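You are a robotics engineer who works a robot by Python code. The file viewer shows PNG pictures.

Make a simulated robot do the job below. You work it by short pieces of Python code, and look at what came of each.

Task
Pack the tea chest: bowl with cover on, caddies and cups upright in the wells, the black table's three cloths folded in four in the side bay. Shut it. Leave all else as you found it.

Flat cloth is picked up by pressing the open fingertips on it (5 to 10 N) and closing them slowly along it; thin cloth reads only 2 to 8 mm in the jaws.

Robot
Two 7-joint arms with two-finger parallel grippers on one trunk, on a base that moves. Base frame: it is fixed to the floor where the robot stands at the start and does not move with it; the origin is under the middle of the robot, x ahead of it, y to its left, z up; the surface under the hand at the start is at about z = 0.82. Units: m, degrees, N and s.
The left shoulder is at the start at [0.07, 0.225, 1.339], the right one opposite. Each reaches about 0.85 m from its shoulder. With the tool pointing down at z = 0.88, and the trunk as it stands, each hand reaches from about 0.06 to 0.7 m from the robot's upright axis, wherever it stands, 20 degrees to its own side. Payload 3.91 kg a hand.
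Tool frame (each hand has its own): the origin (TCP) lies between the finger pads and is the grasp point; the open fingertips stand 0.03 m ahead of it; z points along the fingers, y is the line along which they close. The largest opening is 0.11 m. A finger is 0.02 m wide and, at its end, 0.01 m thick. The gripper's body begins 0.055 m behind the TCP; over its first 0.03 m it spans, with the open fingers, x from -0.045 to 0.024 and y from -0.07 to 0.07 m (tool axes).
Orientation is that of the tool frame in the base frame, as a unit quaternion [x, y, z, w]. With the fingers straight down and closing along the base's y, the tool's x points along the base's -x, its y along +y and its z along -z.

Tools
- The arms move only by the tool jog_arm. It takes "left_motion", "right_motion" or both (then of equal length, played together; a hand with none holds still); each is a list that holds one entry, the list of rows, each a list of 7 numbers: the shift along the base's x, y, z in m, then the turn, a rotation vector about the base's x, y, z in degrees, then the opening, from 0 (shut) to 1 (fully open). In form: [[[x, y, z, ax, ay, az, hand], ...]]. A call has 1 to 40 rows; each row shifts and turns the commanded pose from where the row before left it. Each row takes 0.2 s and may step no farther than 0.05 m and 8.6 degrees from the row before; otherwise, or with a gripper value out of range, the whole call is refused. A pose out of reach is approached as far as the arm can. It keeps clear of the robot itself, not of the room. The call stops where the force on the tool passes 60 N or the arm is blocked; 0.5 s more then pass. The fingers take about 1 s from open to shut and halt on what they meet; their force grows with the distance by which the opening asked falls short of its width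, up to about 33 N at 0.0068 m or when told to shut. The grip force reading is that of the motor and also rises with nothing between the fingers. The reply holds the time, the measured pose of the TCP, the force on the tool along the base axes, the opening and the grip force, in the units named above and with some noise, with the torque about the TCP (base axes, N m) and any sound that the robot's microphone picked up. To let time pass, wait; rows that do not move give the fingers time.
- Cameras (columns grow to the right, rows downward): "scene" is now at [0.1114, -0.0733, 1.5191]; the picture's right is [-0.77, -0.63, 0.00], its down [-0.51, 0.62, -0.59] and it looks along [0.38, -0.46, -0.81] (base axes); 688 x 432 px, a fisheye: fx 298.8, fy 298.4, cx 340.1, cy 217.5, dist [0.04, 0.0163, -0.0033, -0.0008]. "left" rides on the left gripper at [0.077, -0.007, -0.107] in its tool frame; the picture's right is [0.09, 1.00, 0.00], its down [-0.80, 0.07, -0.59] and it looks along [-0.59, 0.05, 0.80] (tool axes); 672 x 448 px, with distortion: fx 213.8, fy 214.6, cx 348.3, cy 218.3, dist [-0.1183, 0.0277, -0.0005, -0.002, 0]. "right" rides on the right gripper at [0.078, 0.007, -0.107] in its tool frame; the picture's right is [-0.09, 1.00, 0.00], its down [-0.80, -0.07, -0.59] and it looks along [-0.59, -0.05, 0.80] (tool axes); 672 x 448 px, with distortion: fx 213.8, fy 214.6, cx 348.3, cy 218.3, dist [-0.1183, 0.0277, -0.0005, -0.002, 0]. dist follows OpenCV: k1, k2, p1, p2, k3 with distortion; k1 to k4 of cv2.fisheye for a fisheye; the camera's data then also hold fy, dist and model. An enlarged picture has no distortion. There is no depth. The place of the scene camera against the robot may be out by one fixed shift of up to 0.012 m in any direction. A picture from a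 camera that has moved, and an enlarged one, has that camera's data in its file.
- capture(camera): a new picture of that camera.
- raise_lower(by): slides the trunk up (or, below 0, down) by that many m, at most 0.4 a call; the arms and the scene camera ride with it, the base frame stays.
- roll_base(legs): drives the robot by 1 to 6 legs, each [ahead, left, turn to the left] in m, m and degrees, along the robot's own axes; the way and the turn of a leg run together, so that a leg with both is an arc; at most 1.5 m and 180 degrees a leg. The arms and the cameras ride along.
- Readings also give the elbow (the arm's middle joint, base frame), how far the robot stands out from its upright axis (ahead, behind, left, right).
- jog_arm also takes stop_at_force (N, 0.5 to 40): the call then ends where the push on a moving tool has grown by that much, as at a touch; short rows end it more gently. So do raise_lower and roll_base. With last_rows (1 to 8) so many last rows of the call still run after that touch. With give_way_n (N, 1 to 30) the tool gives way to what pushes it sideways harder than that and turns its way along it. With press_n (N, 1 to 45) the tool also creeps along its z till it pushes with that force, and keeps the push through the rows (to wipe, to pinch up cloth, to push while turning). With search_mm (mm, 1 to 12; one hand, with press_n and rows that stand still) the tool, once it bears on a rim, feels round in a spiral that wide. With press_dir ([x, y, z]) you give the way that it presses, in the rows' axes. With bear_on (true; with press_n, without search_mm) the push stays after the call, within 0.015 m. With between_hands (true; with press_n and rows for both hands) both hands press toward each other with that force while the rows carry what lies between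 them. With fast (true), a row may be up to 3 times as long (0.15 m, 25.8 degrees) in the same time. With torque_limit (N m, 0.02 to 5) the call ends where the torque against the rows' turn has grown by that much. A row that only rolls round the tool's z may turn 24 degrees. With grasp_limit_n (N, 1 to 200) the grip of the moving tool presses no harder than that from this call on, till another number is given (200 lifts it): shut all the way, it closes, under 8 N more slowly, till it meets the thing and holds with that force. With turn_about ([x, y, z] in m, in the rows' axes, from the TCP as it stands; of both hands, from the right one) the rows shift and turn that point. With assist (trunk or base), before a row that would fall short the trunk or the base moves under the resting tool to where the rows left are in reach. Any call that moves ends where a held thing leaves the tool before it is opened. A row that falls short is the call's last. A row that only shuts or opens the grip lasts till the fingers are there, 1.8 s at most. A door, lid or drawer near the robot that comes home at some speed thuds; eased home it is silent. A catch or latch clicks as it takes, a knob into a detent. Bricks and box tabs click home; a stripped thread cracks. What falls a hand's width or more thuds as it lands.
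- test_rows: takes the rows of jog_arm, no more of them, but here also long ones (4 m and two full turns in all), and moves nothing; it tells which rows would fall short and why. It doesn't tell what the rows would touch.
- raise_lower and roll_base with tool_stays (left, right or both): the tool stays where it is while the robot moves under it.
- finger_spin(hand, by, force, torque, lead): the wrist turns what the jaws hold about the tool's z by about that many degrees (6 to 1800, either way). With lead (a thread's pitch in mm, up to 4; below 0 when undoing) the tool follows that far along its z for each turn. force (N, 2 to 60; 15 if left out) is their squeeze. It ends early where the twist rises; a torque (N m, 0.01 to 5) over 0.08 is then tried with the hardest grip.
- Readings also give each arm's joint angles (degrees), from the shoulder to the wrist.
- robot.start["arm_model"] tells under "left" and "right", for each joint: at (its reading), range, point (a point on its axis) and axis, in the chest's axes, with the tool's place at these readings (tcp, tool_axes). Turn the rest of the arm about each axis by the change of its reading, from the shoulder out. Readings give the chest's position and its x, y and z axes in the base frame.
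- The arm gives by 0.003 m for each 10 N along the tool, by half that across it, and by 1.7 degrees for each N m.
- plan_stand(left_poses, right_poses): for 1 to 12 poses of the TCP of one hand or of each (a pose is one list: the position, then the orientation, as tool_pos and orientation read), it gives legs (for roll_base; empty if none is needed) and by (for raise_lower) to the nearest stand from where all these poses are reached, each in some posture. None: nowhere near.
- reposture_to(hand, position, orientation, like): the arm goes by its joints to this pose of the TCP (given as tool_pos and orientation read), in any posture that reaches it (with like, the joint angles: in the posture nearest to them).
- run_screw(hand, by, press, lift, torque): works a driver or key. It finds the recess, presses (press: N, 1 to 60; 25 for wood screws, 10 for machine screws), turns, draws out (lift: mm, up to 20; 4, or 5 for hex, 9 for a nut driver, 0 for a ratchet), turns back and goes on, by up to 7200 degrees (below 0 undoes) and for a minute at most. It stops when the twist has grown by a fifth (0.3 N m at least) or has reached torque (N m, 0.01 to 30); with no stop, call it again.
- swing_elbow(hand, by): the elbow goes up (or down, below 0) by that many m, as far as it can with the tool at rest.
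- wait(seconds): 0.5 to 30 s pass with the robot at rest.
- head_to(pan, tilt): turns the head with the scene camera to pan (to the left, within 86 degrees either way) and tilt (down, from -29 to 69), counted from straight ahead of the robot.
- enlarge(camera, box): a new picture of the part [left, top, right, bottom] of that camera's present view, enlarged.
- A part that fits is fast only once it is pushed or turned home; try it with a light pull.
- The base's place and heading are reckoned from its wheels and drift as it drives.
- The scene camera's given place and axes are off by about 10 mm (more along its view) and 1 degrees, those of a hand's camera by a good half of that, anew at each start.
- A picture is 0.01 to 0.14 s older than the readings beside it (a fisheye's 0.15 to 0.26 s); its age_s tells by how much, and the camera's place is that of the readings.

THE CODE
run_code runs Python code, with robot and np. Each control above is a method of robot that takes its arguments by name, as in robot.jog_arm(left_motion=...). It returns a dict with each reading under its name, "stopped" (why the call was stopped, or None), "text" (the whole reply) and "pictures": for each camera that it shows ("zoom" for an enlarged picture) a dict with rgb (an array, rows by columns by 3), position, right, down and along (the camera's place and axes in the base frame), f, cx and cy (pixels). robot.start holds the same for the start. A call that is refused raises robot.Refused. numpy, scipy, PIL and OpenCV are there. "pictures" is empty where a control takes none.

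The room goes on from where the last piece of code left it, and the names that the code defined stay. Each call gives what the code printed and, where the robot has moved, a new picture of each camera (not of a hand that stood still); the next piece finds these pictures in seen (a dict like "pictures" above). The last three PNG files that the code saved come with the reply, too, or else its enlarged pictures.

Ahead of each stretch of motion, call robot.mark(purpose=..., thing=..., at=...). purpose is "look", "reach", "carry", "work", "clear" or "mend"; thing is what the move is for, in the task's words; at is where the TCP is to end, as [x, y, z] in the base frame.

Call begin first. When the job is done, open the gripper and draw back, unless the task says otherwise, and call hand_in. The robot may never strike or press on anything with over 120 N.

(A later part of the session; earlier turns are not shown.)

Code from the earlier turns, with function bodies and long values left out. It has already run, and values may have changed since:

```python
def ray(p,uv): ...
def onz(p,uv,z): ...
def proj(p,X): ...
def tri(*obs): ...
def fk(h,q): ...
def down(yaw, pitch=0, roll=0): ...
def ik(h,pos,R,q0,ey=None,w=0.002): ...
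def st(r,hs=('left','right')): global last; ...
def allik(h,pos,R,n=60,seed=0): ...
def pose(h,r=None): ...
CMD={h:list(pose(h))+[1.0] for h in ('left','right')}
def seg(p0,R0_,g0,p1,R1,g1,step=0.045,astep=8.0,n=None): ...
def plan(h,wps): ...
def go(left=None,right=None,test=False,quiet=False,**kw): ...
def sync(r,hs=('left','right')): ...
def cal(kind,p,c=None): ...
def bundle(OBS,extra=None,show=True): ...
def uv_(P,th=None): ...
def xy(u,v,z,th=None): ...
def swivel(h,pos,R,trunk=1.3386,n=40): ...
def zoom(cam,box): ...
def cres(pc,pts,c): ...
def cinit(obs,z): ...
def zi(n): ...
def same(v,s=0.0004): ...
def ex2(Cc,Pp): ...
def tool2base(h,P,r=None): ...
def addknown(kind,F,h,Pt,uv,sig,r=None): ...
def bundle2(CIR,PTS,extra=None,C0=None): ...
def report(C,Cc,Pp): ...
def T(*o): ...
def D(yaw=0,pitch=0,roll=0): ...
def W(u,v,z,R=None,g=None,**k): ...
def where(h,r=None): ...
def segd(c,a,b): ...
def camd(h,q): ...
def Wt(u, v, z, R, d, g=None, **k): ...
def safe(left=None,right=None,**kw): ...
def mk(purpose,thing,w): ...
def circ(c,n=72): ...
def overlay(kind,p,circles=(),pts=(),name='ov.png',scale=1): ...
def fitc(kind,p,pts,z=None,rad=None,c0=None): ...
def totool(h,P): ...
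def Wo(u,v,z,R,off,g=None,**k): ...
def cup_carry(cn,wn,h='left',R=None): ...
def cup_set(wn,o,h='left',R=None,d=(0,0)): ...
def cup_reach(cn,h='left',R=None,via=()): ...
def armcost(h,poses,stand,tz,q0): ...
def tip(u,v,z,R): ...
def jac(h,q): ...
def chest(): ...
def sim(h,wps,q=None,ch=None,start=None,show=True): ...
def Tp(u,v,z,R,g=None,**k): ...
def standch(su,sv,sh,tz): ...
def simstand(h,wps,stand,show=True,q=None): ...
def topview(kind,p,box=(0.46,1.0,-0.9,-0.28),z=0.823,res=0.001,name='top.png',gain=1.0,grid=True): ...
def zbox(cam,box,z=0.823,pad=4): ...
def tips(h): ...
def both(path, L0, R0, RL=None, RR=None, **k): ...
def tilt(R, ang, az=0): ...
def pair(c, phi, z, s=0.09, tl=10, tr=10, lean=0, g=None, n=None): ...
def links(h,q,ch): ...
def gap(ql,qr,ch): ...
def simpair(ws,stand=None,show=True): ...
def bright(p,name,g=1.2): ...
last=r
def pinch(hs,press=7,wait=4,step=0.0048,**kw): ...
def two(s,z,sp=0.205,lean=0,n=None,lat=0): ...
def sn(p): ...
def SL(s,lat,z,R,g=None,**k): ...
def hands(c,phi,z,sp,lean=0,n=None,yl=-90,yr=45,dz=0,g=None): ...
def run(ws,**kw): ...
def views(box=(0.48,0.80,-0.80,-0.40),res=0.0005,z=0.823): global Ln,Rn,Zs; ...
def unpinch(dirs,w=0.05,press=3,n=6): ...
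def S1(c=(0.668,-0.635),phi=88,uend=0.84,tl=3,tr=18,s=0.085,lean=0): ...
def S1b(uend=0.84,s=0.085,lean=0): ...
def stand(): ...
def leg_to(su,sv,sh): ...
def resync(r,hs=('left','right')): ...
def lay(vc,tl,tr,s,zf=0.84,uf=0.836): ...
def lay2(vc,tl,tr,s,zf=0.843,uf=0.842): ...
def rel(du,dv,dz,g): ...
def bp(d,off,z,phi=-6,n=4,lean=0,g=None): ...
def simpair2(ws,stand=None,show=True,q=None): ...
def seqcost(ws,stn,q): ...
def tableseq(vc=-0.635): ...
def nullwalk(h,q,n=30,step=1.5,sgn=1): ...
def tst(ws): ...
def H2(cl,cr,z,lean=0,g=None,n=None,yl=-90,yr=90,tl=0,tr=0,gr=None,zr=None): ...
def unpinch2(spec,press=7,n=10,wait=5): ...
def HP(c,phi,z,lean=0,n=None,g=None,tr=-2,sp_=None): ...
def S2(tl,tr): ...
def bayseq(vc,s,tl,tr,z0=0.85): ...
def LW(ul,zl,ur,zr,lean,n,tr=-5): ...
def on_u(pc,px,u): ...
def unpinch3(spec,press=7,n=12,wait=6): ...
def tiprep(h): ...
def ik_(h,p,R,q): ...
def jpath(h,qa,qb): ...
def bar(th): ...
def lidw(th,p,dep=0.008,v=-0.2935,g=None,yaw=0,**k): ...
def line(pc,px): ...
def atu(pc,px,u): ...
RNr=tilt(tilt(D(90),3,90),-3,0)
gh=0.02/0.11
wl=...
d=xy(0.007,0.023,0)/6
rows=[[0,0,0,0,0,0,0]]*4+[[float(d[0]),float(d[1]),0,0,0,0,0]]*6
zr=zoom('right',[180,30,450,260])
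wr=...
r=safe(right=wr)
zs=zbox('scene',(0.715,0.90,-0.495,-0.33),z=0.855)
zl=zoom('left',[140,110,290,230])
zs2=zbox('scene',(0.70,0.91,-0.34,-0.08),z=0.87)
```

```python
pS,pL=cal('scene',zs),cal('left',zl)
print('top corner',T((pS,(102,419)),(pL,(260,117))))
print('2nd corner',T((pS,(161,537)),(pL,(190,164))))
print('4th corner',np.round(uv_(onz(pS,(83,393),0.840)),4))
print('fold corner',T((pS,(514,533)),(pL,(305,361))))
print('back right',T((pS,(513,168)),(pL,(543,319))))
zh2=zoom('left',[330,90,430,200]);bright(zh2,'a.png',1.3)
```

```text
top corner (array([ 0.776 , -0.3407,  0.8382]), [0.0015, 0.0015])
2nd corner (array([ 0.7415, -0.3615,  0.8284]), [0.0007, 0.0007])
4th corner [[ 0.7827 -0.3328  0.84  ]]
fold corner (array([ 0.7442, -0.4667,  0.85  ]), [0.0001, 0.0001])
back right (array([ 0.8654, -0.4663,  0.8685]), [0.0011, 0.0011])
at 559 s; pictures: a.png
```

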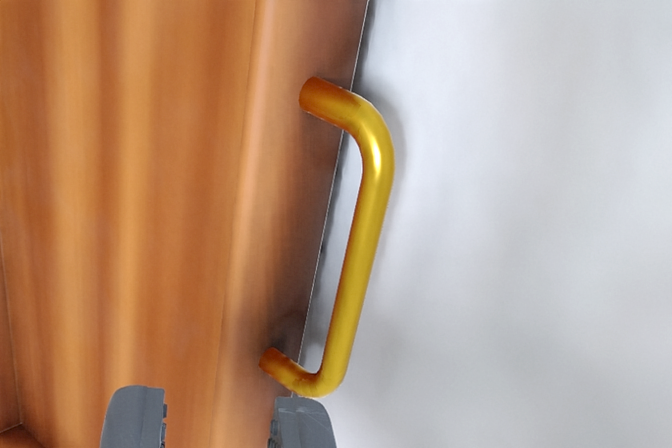

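```python
pL=cal('left',zh2)
for px in [(376,190),(360,260),(342,330)]: print(uv_(onz(pL,px,1.0805))[0].round(4))
print('dia',uv_(onz(pL,(346,255),1.0805))[0].round(4),uv_(onz(pL,(375,262),1.0805))[0].round(4))
print('post bases',uv_(onz(pL,(310,94),1.055))[0].round(4),uv_(onz(pL,(269,360),1.055))[0].round(4))
print('lid back edge',[uv_(onz(pL,px,1.052))[0].round(4) for px in [(366,15),(320,250)]])
def arcw(th,**k):
    f=(99.6-th)/99.6
    return lidw(th,32+26*f,dep=0.008,v=-0.294,yaw=10+12*f,**k)
w0=[lidw(99.6,32,dep=-0.025,v=-0.294,yaw=10,g=0.018/0.11,n=3),arcw(99.6,g=0.018/0.11,n=3)]
wa=[arcw(th) for th in (90,80,70,60,50,40,30,20,10,0)]
sim('left',w0+wa)
go(left=w0+wa,test=True)
```

```text
[ 0.9681 -0.2703  1.0805]
[ 0.9681 -0.2895  1.0805]
[ 0.9674 -0.3113  1.0805]
dia [ 0.9627 -0.2869  1.0805] [ 0.9739 -0.2914  1.0805]
post bases [ 0.9629 -0.2555  1.055 ] [ 0.9632 -0.3371  1.055 ]
lid back edge [array([ 0.9791, -0.2398,  1.052 ]), array([ 0.9787, -0.3031,  1.052 ])]
   left [ 0.937 -0.284  1.126] [87, 9, -96, 58, -52, -13, 37] wall 0.579 cam 0.114 err 0.000 elb [ 0.36  0.26 -0.02]
   left [ 0.954 -0.29   1.099] [84, 4, -98, 49, -48, -10, 33] wall 0.573 cam 0.114 err 0.000 elb [ 0.36  0.23 -0.03]
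   left [ 0.916 -0.29   1.105] [84, 13, -97, 67, -47, -18, 38] wall 0.577 cam 0.114 err 0.000 elb [ 0.36  0.28 -0.03]
   left [ 0.876 -0.289  1.104] [83, 20, -98, 81, -45, -25, 42] wall 0.581 cam 0.114 err 0.000 elb [ 0.35  0.31 -0.04]
   left [ 0.837 -0.289  1.097] [82, 26, -100, 93, -41, -32, 43] wall 0.585 cam 0.114 err 0.000 elb [ 0.34  0.34 -0.04]
   left [ 0.799 -0.288  1.083] [80, 30, -103, 102, -34, -38, 41] wall 0.587 cam 0.114 err 0.000 elb [ 0.33  0.36 -0.05]
   left [ 0.764 -0.288  1.063] [78, 33, -109, 108, -23, -44, 35] wall 0.589 cam 0.114 err 0.000 elb [ 0.32  0.38 -0.06]
   left [ 0.733 -0.288  1.037] [77, 34, -117, 111, -6, -48, 26] wall 0.591 cam 0.113 err 0.000 elb [ 0.32  0.38 -0.07]
   left [ 0.707 -0.287  1.006] [75, 32, -128, 110, 13, -49, 16] wall 0.593 cam 0.113 err 0.000 elb [ 0.32  0.37 -0.08]
   left [ 0.687 -0.287  0.971] [72, 27, -137, 106, 30, -49, 9] wall 0.595 cam 0.113 err 0.000 elb [ 0.32  0.35 -0.1 ]
   left [ 0.673 -0.286  0.933] [67, 22, -143, 98, 43, -47, 4] wall 0.597 cam 0.113 err 0.000 elb [ 0.32  0.33 -0.13]
   left [ 0.666 -0.286  0.893] [60, 18, -146, 88, 50, -44, 3] wall 0.599 cam 0.113 err 0.000 elb [ 0.31  0.31 -0.16]
   worst wall 0.573 cam 0.113 err 0.000
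16 rows: every row is in reach
at 559 s; pictures: scene
```

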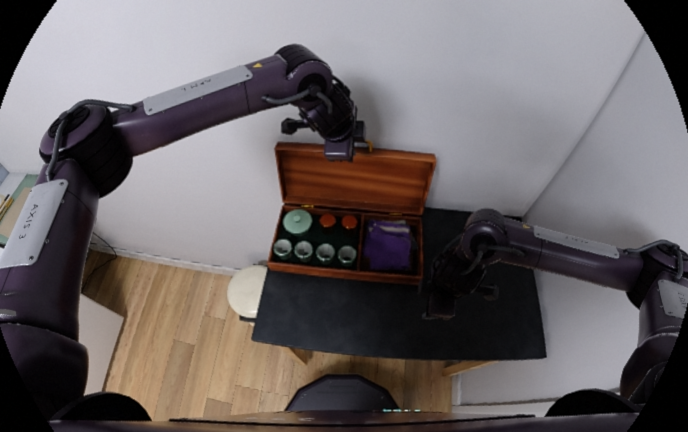

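```python
HU,HZ,RB,A0=0.9085,0.862,0.2263,5.5
print(bar(99.6))
def arcw(th,dep=0.006,**k):
    f=(99.6-th)/99.6
    return lidw(th,44+9*f,dep=dep,v=-0.296,yaw=7,**k)
g3=0.017/0.11
w0=[arcw(99.6,dep=-0.028,g=g3,n=3),arcw(99.6,dep=-0.008,g=g3,n=2),arcw(99.6,g=g3,n=3)]
wa=[arcw(th) for th in (90,80,70,60,50,40,30,20,10,0)]
sim('left',w0+wa)
t=go(left=w0+wa,test=True)
if 'every row is in reach' in t['text']:
    mk('reach','lid of the tea chest',w0[-1])
    r=safe(left=w0);print(tips('left'))
    zl=zoom('left',[290,120,410,240]);bright(zl,'a.png',1.3)
```

```text
(np.float64(0.9674521703058313), np.float64(1.0804864563679686))
   left [ 0.927 -0.289  1.122] [85, 14, -100, 72, -42, -29, 39] wall 0.564 cam 0.114 err 0.000 elb [ 0.36  0.28 -0.03]
   left [ 0.941 -0.291  1.108] [84, 11, -101, 66, -39, -27, 37] wall 0.562 cam 0.114 err 0.000 elb [ 0.36  0.27 -0.03]
   left [ 0.951 -0.293  1.098] [83, 9, -102, 62, -37, -25, 36] wall 0.560 cam 0.114 err 0.000 elb [ 0.36  0.26 -0.04]
   left [ 0.913 -0.293  1.104] [84, 15, -102, 75, -39, -32, 40] wall 0.560 cam 0.114 err 0.000 elb [ 0.36  0.29 -0.04]
   left [ 0.874 -0.293  1.104] [84, 19, -102, 86, -40, -38, 44] wall 0.560 cam 0.114 err 0.000 elb [ 0.35  0.31 -0.04]
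   left [ 0.835 -0.293  1.097] [83, 22, -103, 94, -40, -44, 47] wall 0.560 cam 0.114 err 0.000 elb [ 0.35  0.32 -0.04]
   left [ 0.797 -0.293  1.084] [82, 24, -106, 101, -38, -50, 48] wall 0.560 cam 0.114 err 0.000 elb [ 0.34  0.33 -0.05]
   left [ 0.762 -0.293  1.064] [80, 25, -110, 106, -34, -56, 48] wall 0.560 cam 0.114 err 0.000 elb [ 0.34  0.34 -0.05]
   left [ 0.732 -0.293  1.039] [80, 24, -117, 109, -25, -61, 47] wall 0.560 cam 0.113 err 0.000 elb [ 0.34  0.34 -0.06]
   left [ 0.706 -0.293  1.009] [80, 21, -126, 109, -15, -64, 46] wall 0.560 cam 0.112 err 0.000 elb [ 0.35  0.32 -0.06]
   left [ 0.686 -0.293  0.974] [80, 15, -136, 107, -6, -67, 47] wall 0.560 cam 0.112 err 0.000 elb [ 0.35  0.29 -0.06]
   left [ 0.672 -0.293  0.937] [78, 9, -143, 102, 1, -68, 49] wall 0.560 cam 0.112 err 0.000 elb [ 0.35  0.26 -0.08]
   left [ 0.664 -0.293  0.898] [69, 8, -146, 94, 18, -68, 35] wall 0.560 cam 0.109 err 0.000 elb [ 0.34  0.26 -0.12]
   worst wall 0.560 cam 0.109 err 0.000
18 rows: every row is in reach
t=561.3 stopped=None
 left pos [ 0.7551 -0.6499  1.0977] F [-0.3 -0.4  1.9] w 0.0175 gf 0.1 elbow [ 0.519 -0.274  1.365] q [  83.   10. -101.   63.  -38.  -26.   35.] | ["left joints allow a turn about the tool's z of: [250.0, -250.0]"]
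[ 0.9728 -0.2968  1.0763]
at 561 s; pictures: scene, left, a.png
```

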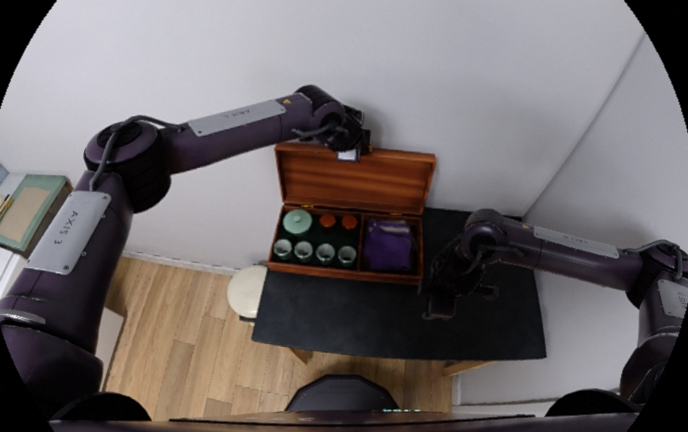

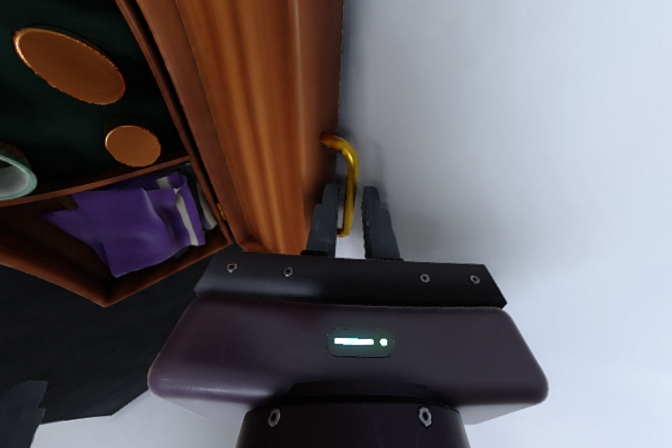

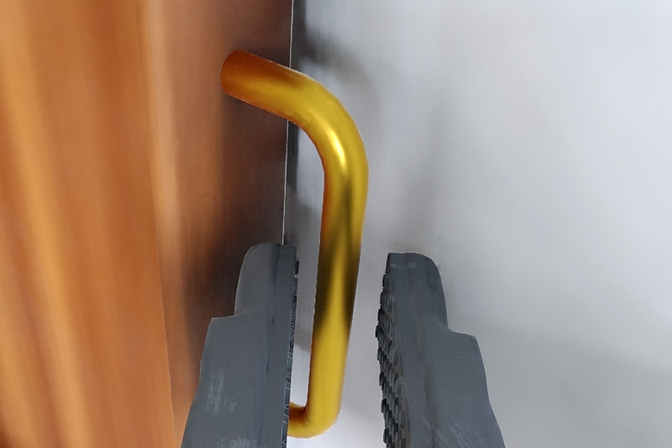

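```python
pL2=cal('left',zl)
print('post base',T((pL,(310,94)),(pL2,(236,72))))
print('bar',[uv_(onz(pL2,px,1.0805))[0].round(4) for px in [(342,220),(333,330)]])
mk('work','lid of the tea chest',w0[-1])
r=robot.jog_arm(left_motion=[[[0,0,0,0,0,0,0.0]]],grasp_limit_n=9);st(r,('left',));CMD['left'][2]=0.0
zl=zoom('left',[290,120,410,240]);bright(zl,'a.png',1.3)
```

```text
post base (array([ 0.9608, -0.2544,  1.0579]), [0.0002, 0.0002])
bar [array([ 0.9682, -0.2764,  1.0805]), array([ 0.9687, -0.3041,  1.0805])]
t=562.5 stopped=None
 left pos [ 0.754  -0.65    1.0962] F [-2.6  1.3  3.1] w 0.0077 gf 24.7 elbow [ 0.518 -0.275  1.364] q [  82.   10. -101.   63.  -38.  -26.   35.] | ["left joints allow a turn about the tool's z of: [250.0, -250.0]"]
at 563 s; pictures: scene, left, a.png
```

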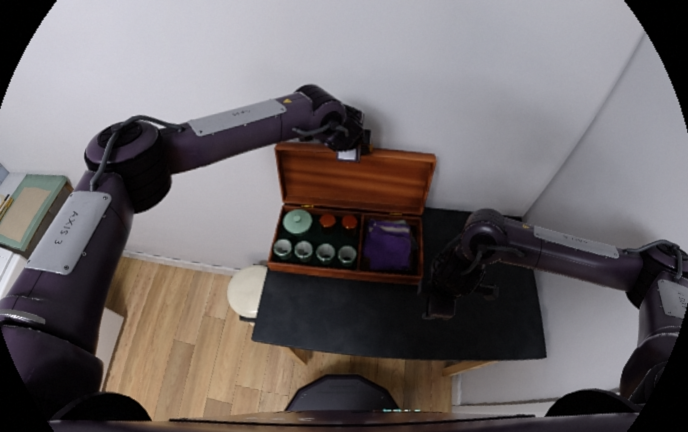

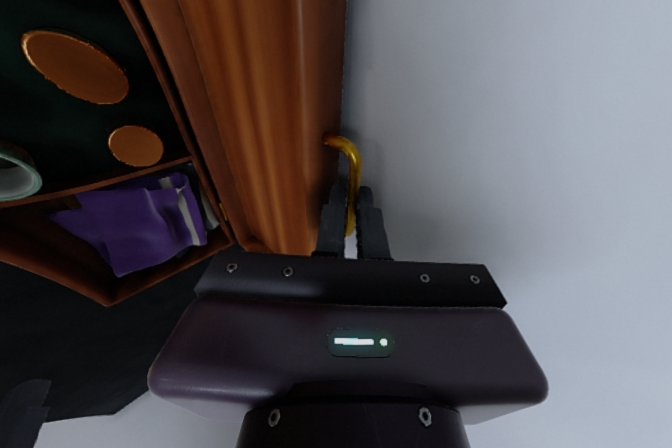

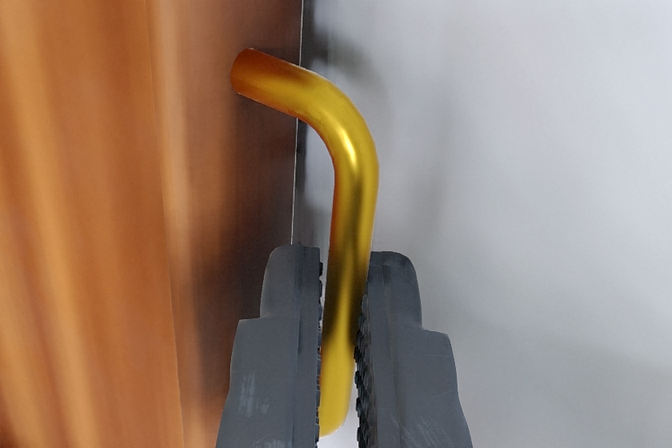

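```python
wa=[arcw(th,n=1) for th in (98,95,90,85,80,75,70,65,60,55,50,45,41)]
mk('work','lid of the tea chest',arcw(0))
r=safe(left=wa);print(tips('left'))
zl=zoom('left',[290,120,410,240]);bright(zl,'a.png',1.3)
zs=zbox('scene',(0.66,0.95,-0.53,-0.06),z=0.88);topview('scene',zs,name='b.png',res=0.0006,box=(0.66,0.95,-0.53,-0.06),z=0.8615)
```

```text
t=565.5 stopped=None
 left pos [ 0.5557 -0.562   1.0443] F [0.6 0.9 1.7] w 0.0077 gf 24.1 elbow [ 0.521 -0.191  1.35 ] q [  80.   26. -116.  110.  -26.  -61.   46.] | ["left joints allow a turn about the tool's z of: [270.0, -280.0]"]
[ 0.7569 -0.2962  1.025 ]
at 566 s; pictures: scene, left, a.png, b.png
```

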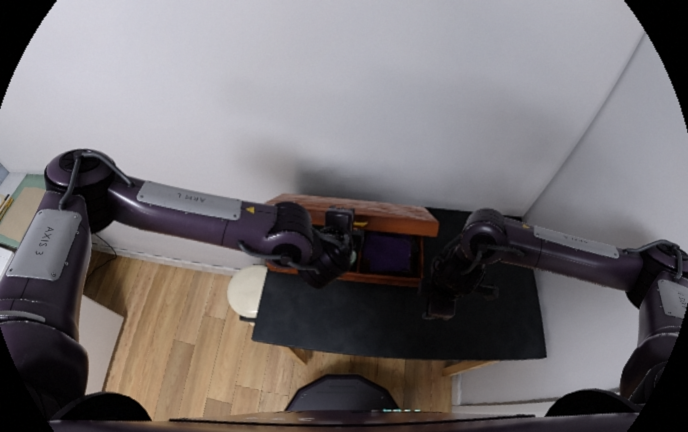

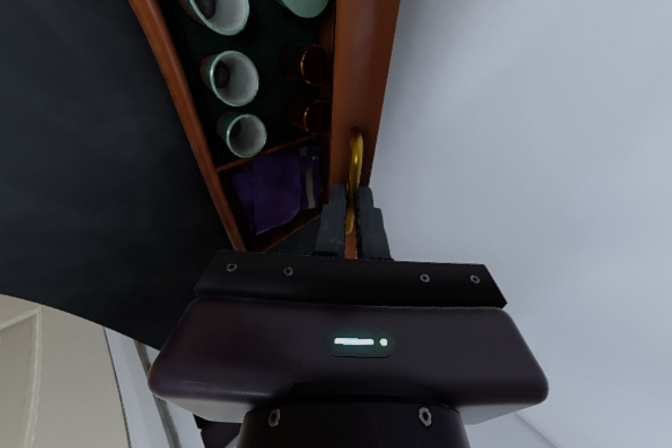

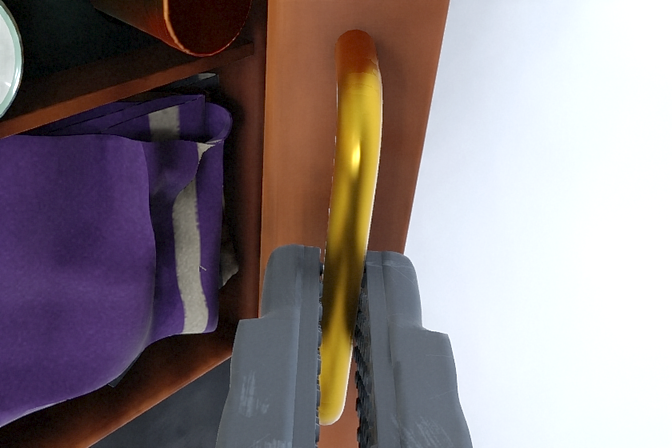

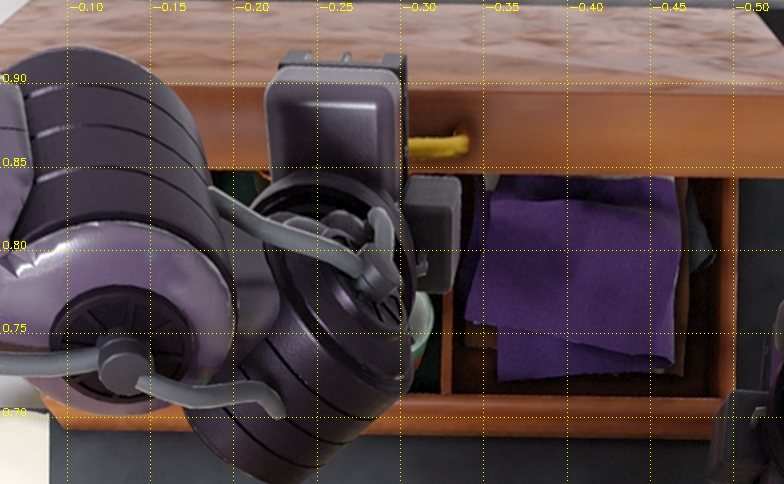

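```python
wa=[arcw(th,n=1) for th in (37,32,27,22,17,13,10)]
r=safe(left=wa);print(tips('left'))
wb=[arcw(th,n=1) for th in (8,6,4.5,3,2,1,0.2,-0.4)]
r=safe(left=wb,stop_at_force=7);print(tips('left'));print([l for l in r['text'].split('\n') if 'sound' in l.lower() or 'heard' in l.lower()])
zl=zoom('left',[230,20,450,260]);bright(zl,'a.png',1.3)
zs=zbox('scene',(0.66,0.95,-0.53,-0.06),z=0.88);bright(zs,'b.png',1.1)
zr=zoom('right',[120,130,340,300]);bright(zr,'c.png',1.4)
```

```text
t=567.4 stopped=None
 left pos [ 0.4984 -0.536   0.9379] F [-0.3  2.2  2.3] w 0.0075 gf 23.9 elbow [ 0.513 -0.27   1.329] q [  78.    9. -144.  103.    2.  -69.   49.] | ["left joints allow a turn about the tool's z of: [250.0, -270.0]"]
[ 0.6947 -0.2953  0.9195]
t=569.6 stopped=None
 left pos [ 0.492  -0.5333  0.897 ] F [-1.9  5.5  1.4] w 0.0075 gf 23.8 elbow [ 0.498 -0.273  1.29 ] q [  70.    7. -147.   94.   17.  -68.   37.] | ["left joints allow a turn about the tool's z of: [210.0, -270.0]"]
[ 0.6882 -0.2953  0.8791]
[]
at 570 s; pictures: scene, left, a.png, b.png, c.png
```

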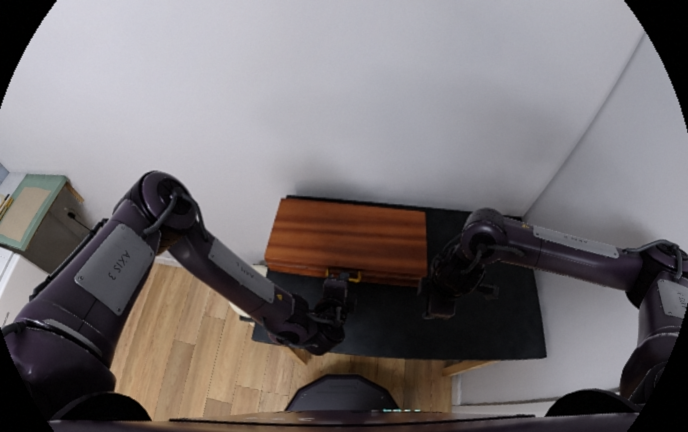

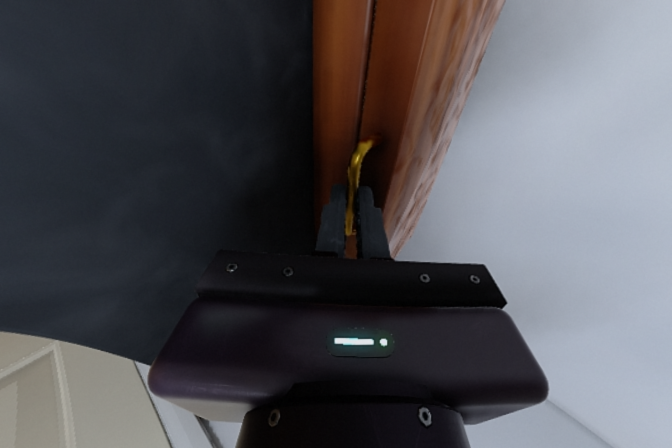

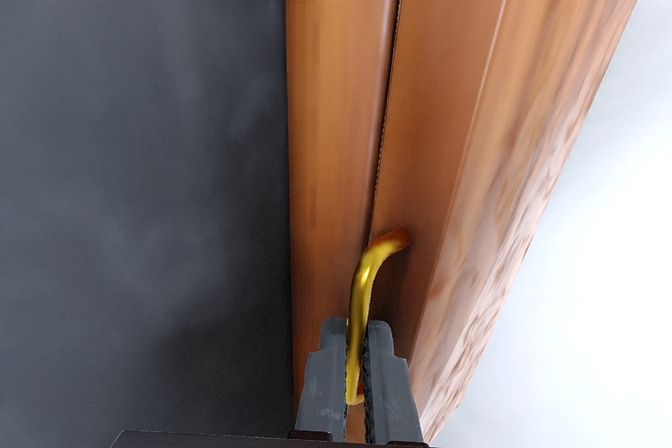

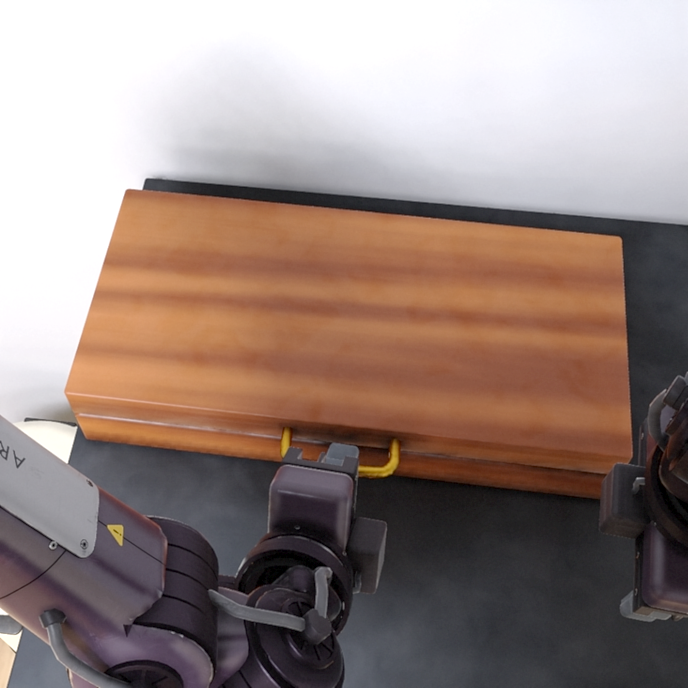

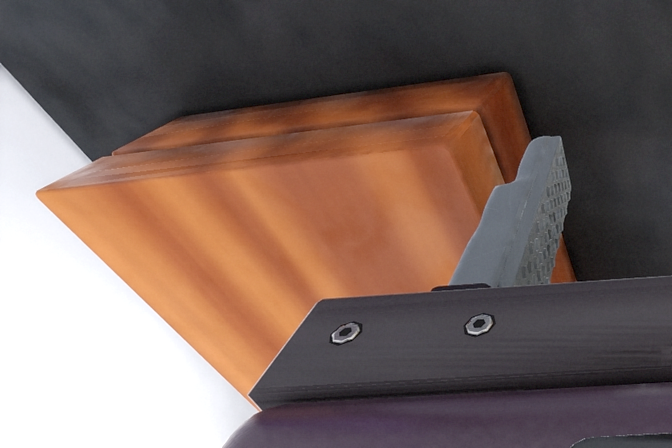

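```python
g4=0.026/0.11
w=[arcw(-0.8,g=0.0,n=2),arcw(-0.8,g=0.016/0.11,n=3),arcw(-0.8,dep=-0.004,g=g4,n=3),arcw(-0.8,dep=-0.03,g=g4,n=2),
   Tp(0.615,-0.27,0.945,tilt(tilt(D(-90),10,-90),35,0),0.5,n=4)]
sim('left',w)
mk('clear','lid of the tea chest',w[-1])
r=safe(left=w,grasp_limit_n=200);print(tips('left'));print(r['text'][-400:])
zl=zoom('left',[260,0,560,260]);bright(zl,'a.png',1.3)
zs=zbox('scene',(0.66,0.95,-0.53,-0.06),z=0.88);bright(zs,'b.png',1.1)
zr=zoom('right',[120,130,340,300]);bright(zr,'c.png',1.4)
```

```text
left [ 0.664 -0.293  0.895] [69, 8, -146, 93, 18, -67, 35] wall 0.560 cam 0.109 err 0.000 elb [ 0.34  0.26 -0.12]
   left [ 0.664 -0.293  0.895] [69, 8, -146, 93, 18, -67, 35] wall 0.560 cam 0.109 err 0.000 elb [ 0.34  0.26 -0.12]
   left [ 0.656 -0.292  0.901] [69, 9, -146, 95, 22, -68, 31] wall 0.561 cam 0.107 err 0.000 elb [ 0.34  0.26 -0.12]
   left [ 0.635 -0.289  0.916] [67, 12, -146, 99, 36, -70, 15] wall 0.564 cam 0.102 err 0.000 elb [ 0.33  0.28 -0.13]
   left [ 0.598 -0.265  0.969] [56, 41, -112, 120, -7, -62, 18] wall 0.598 cam 0.108 err 0.000 elb [ 0.26  0.41 -0.14]
   worst wall 0.560 cam 0.102 err 0.000
t=573.8 stopped=None
 left pos [ 0.4419 -0.4832  0.9695] F [-1.4  1.1  2. ] w 0.0550 gf 0.1 elbow [ 0.469  -0.1011  1.27  ] q [  57.   41. -113.  121.   -6.  -62.   19.] | ["left joints allow a turn about the tool's z of: [260.0, -280.0]"]
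[ 0.6153 -0.271   0.9453]
 -32.5, 64.2]
right_elbow: [0.177, -0.911, 1.295]
left joints allow a turn about the tool's z of: [260.0, -280.0]
trunk travel left (down, up): [-0.901, 0.039]
robot x, y, heading: [0.0955, -0.412, -17.8]
stands out: [0.44, 0.26, 0.48, 0.52]
chest position: [0.0963, -0.4117, 1.406]
chest axes: [[0.9534, -0.3017, -0.0033], [0.3017, 0.9534, 0.0005], [0.003, -0.0014, 1.0]]
head pan, tilt: [0.0, 55.0]
at 574 s; pictures: scene, left, a.png, b.png, c.png
```

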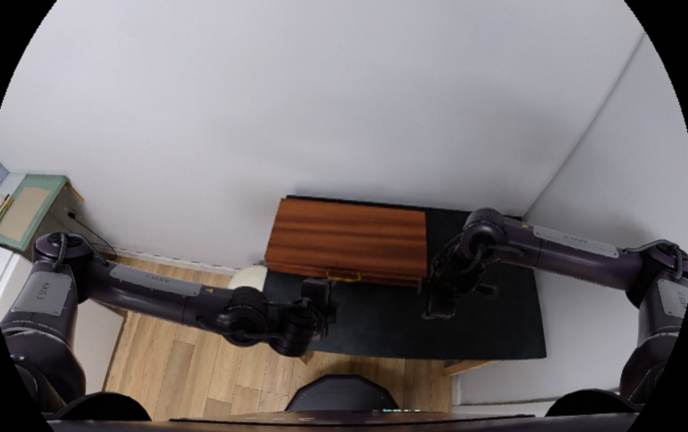

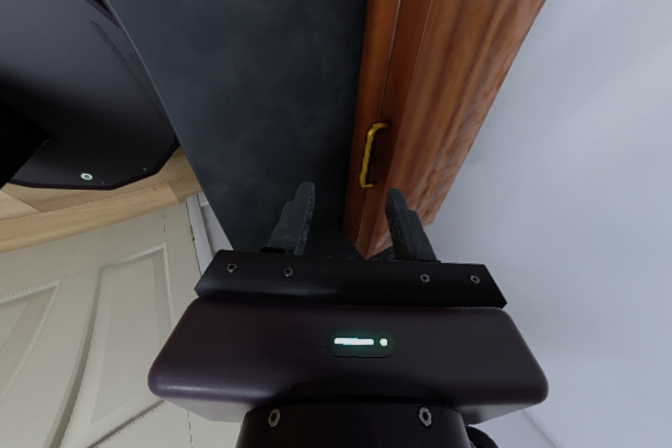

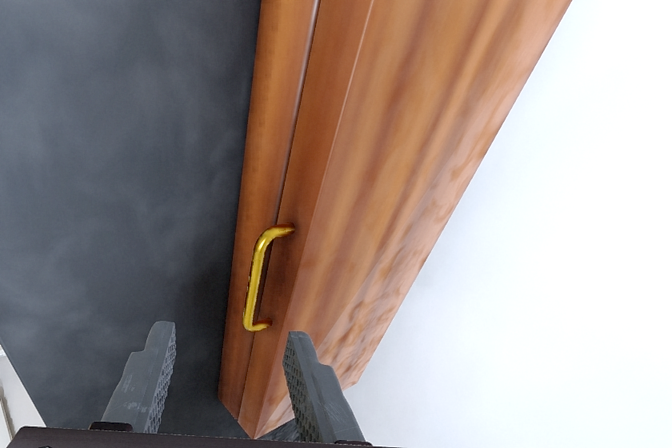

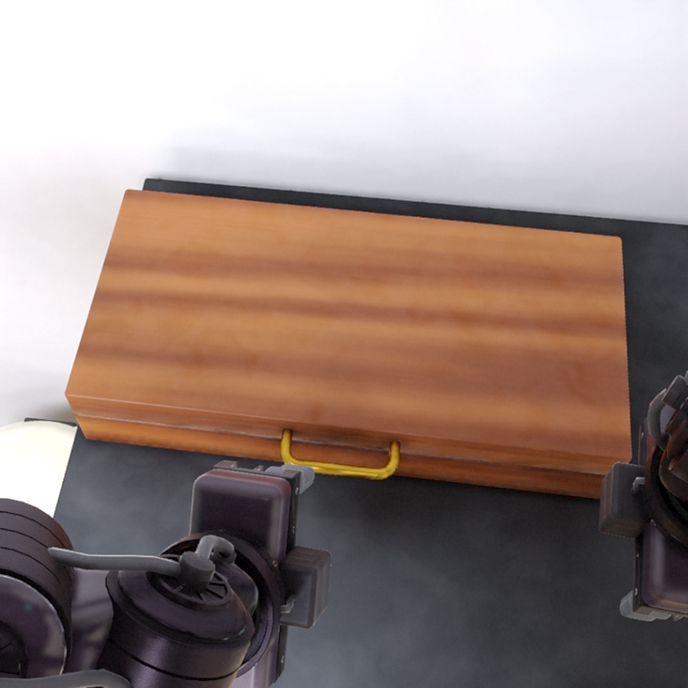

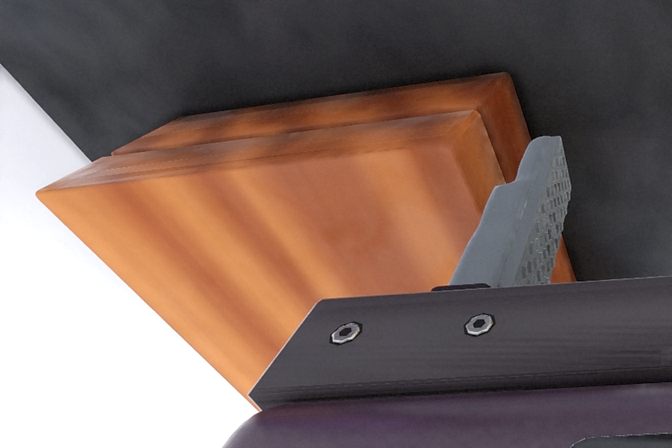

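```python
bx=(0.48,1.0,-0.90,-0.04)
zs=zbox('scene',bx,z=0.85);topview('scene',zs,name='a.png',res=0.001,box=bx,z=0.898)
zl=zoom('left',[335,190,405,270]);bright(zl,'b.png',1.4)
print(tips('left'),tips('right'),last['left_width'],last['right_width'])
```

```text
[ 0.6153 -0.271   0.9453] [ 0.6253 -0.4946  0.9196] 0.055 0.0555
at 574 s; pictures: a.png, b.png
```

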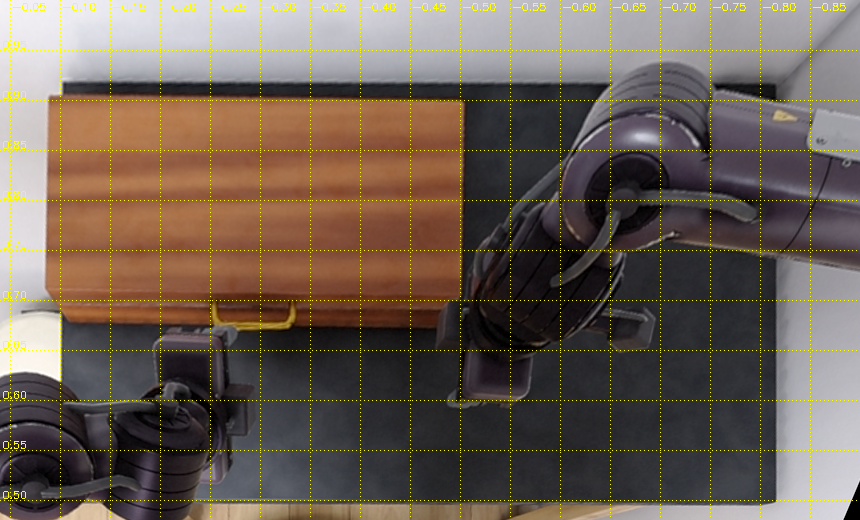

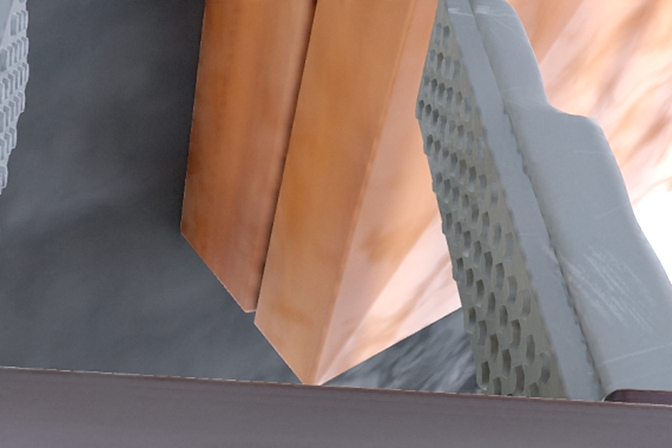

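Request:
hand_in()

```text
Handed in.
```

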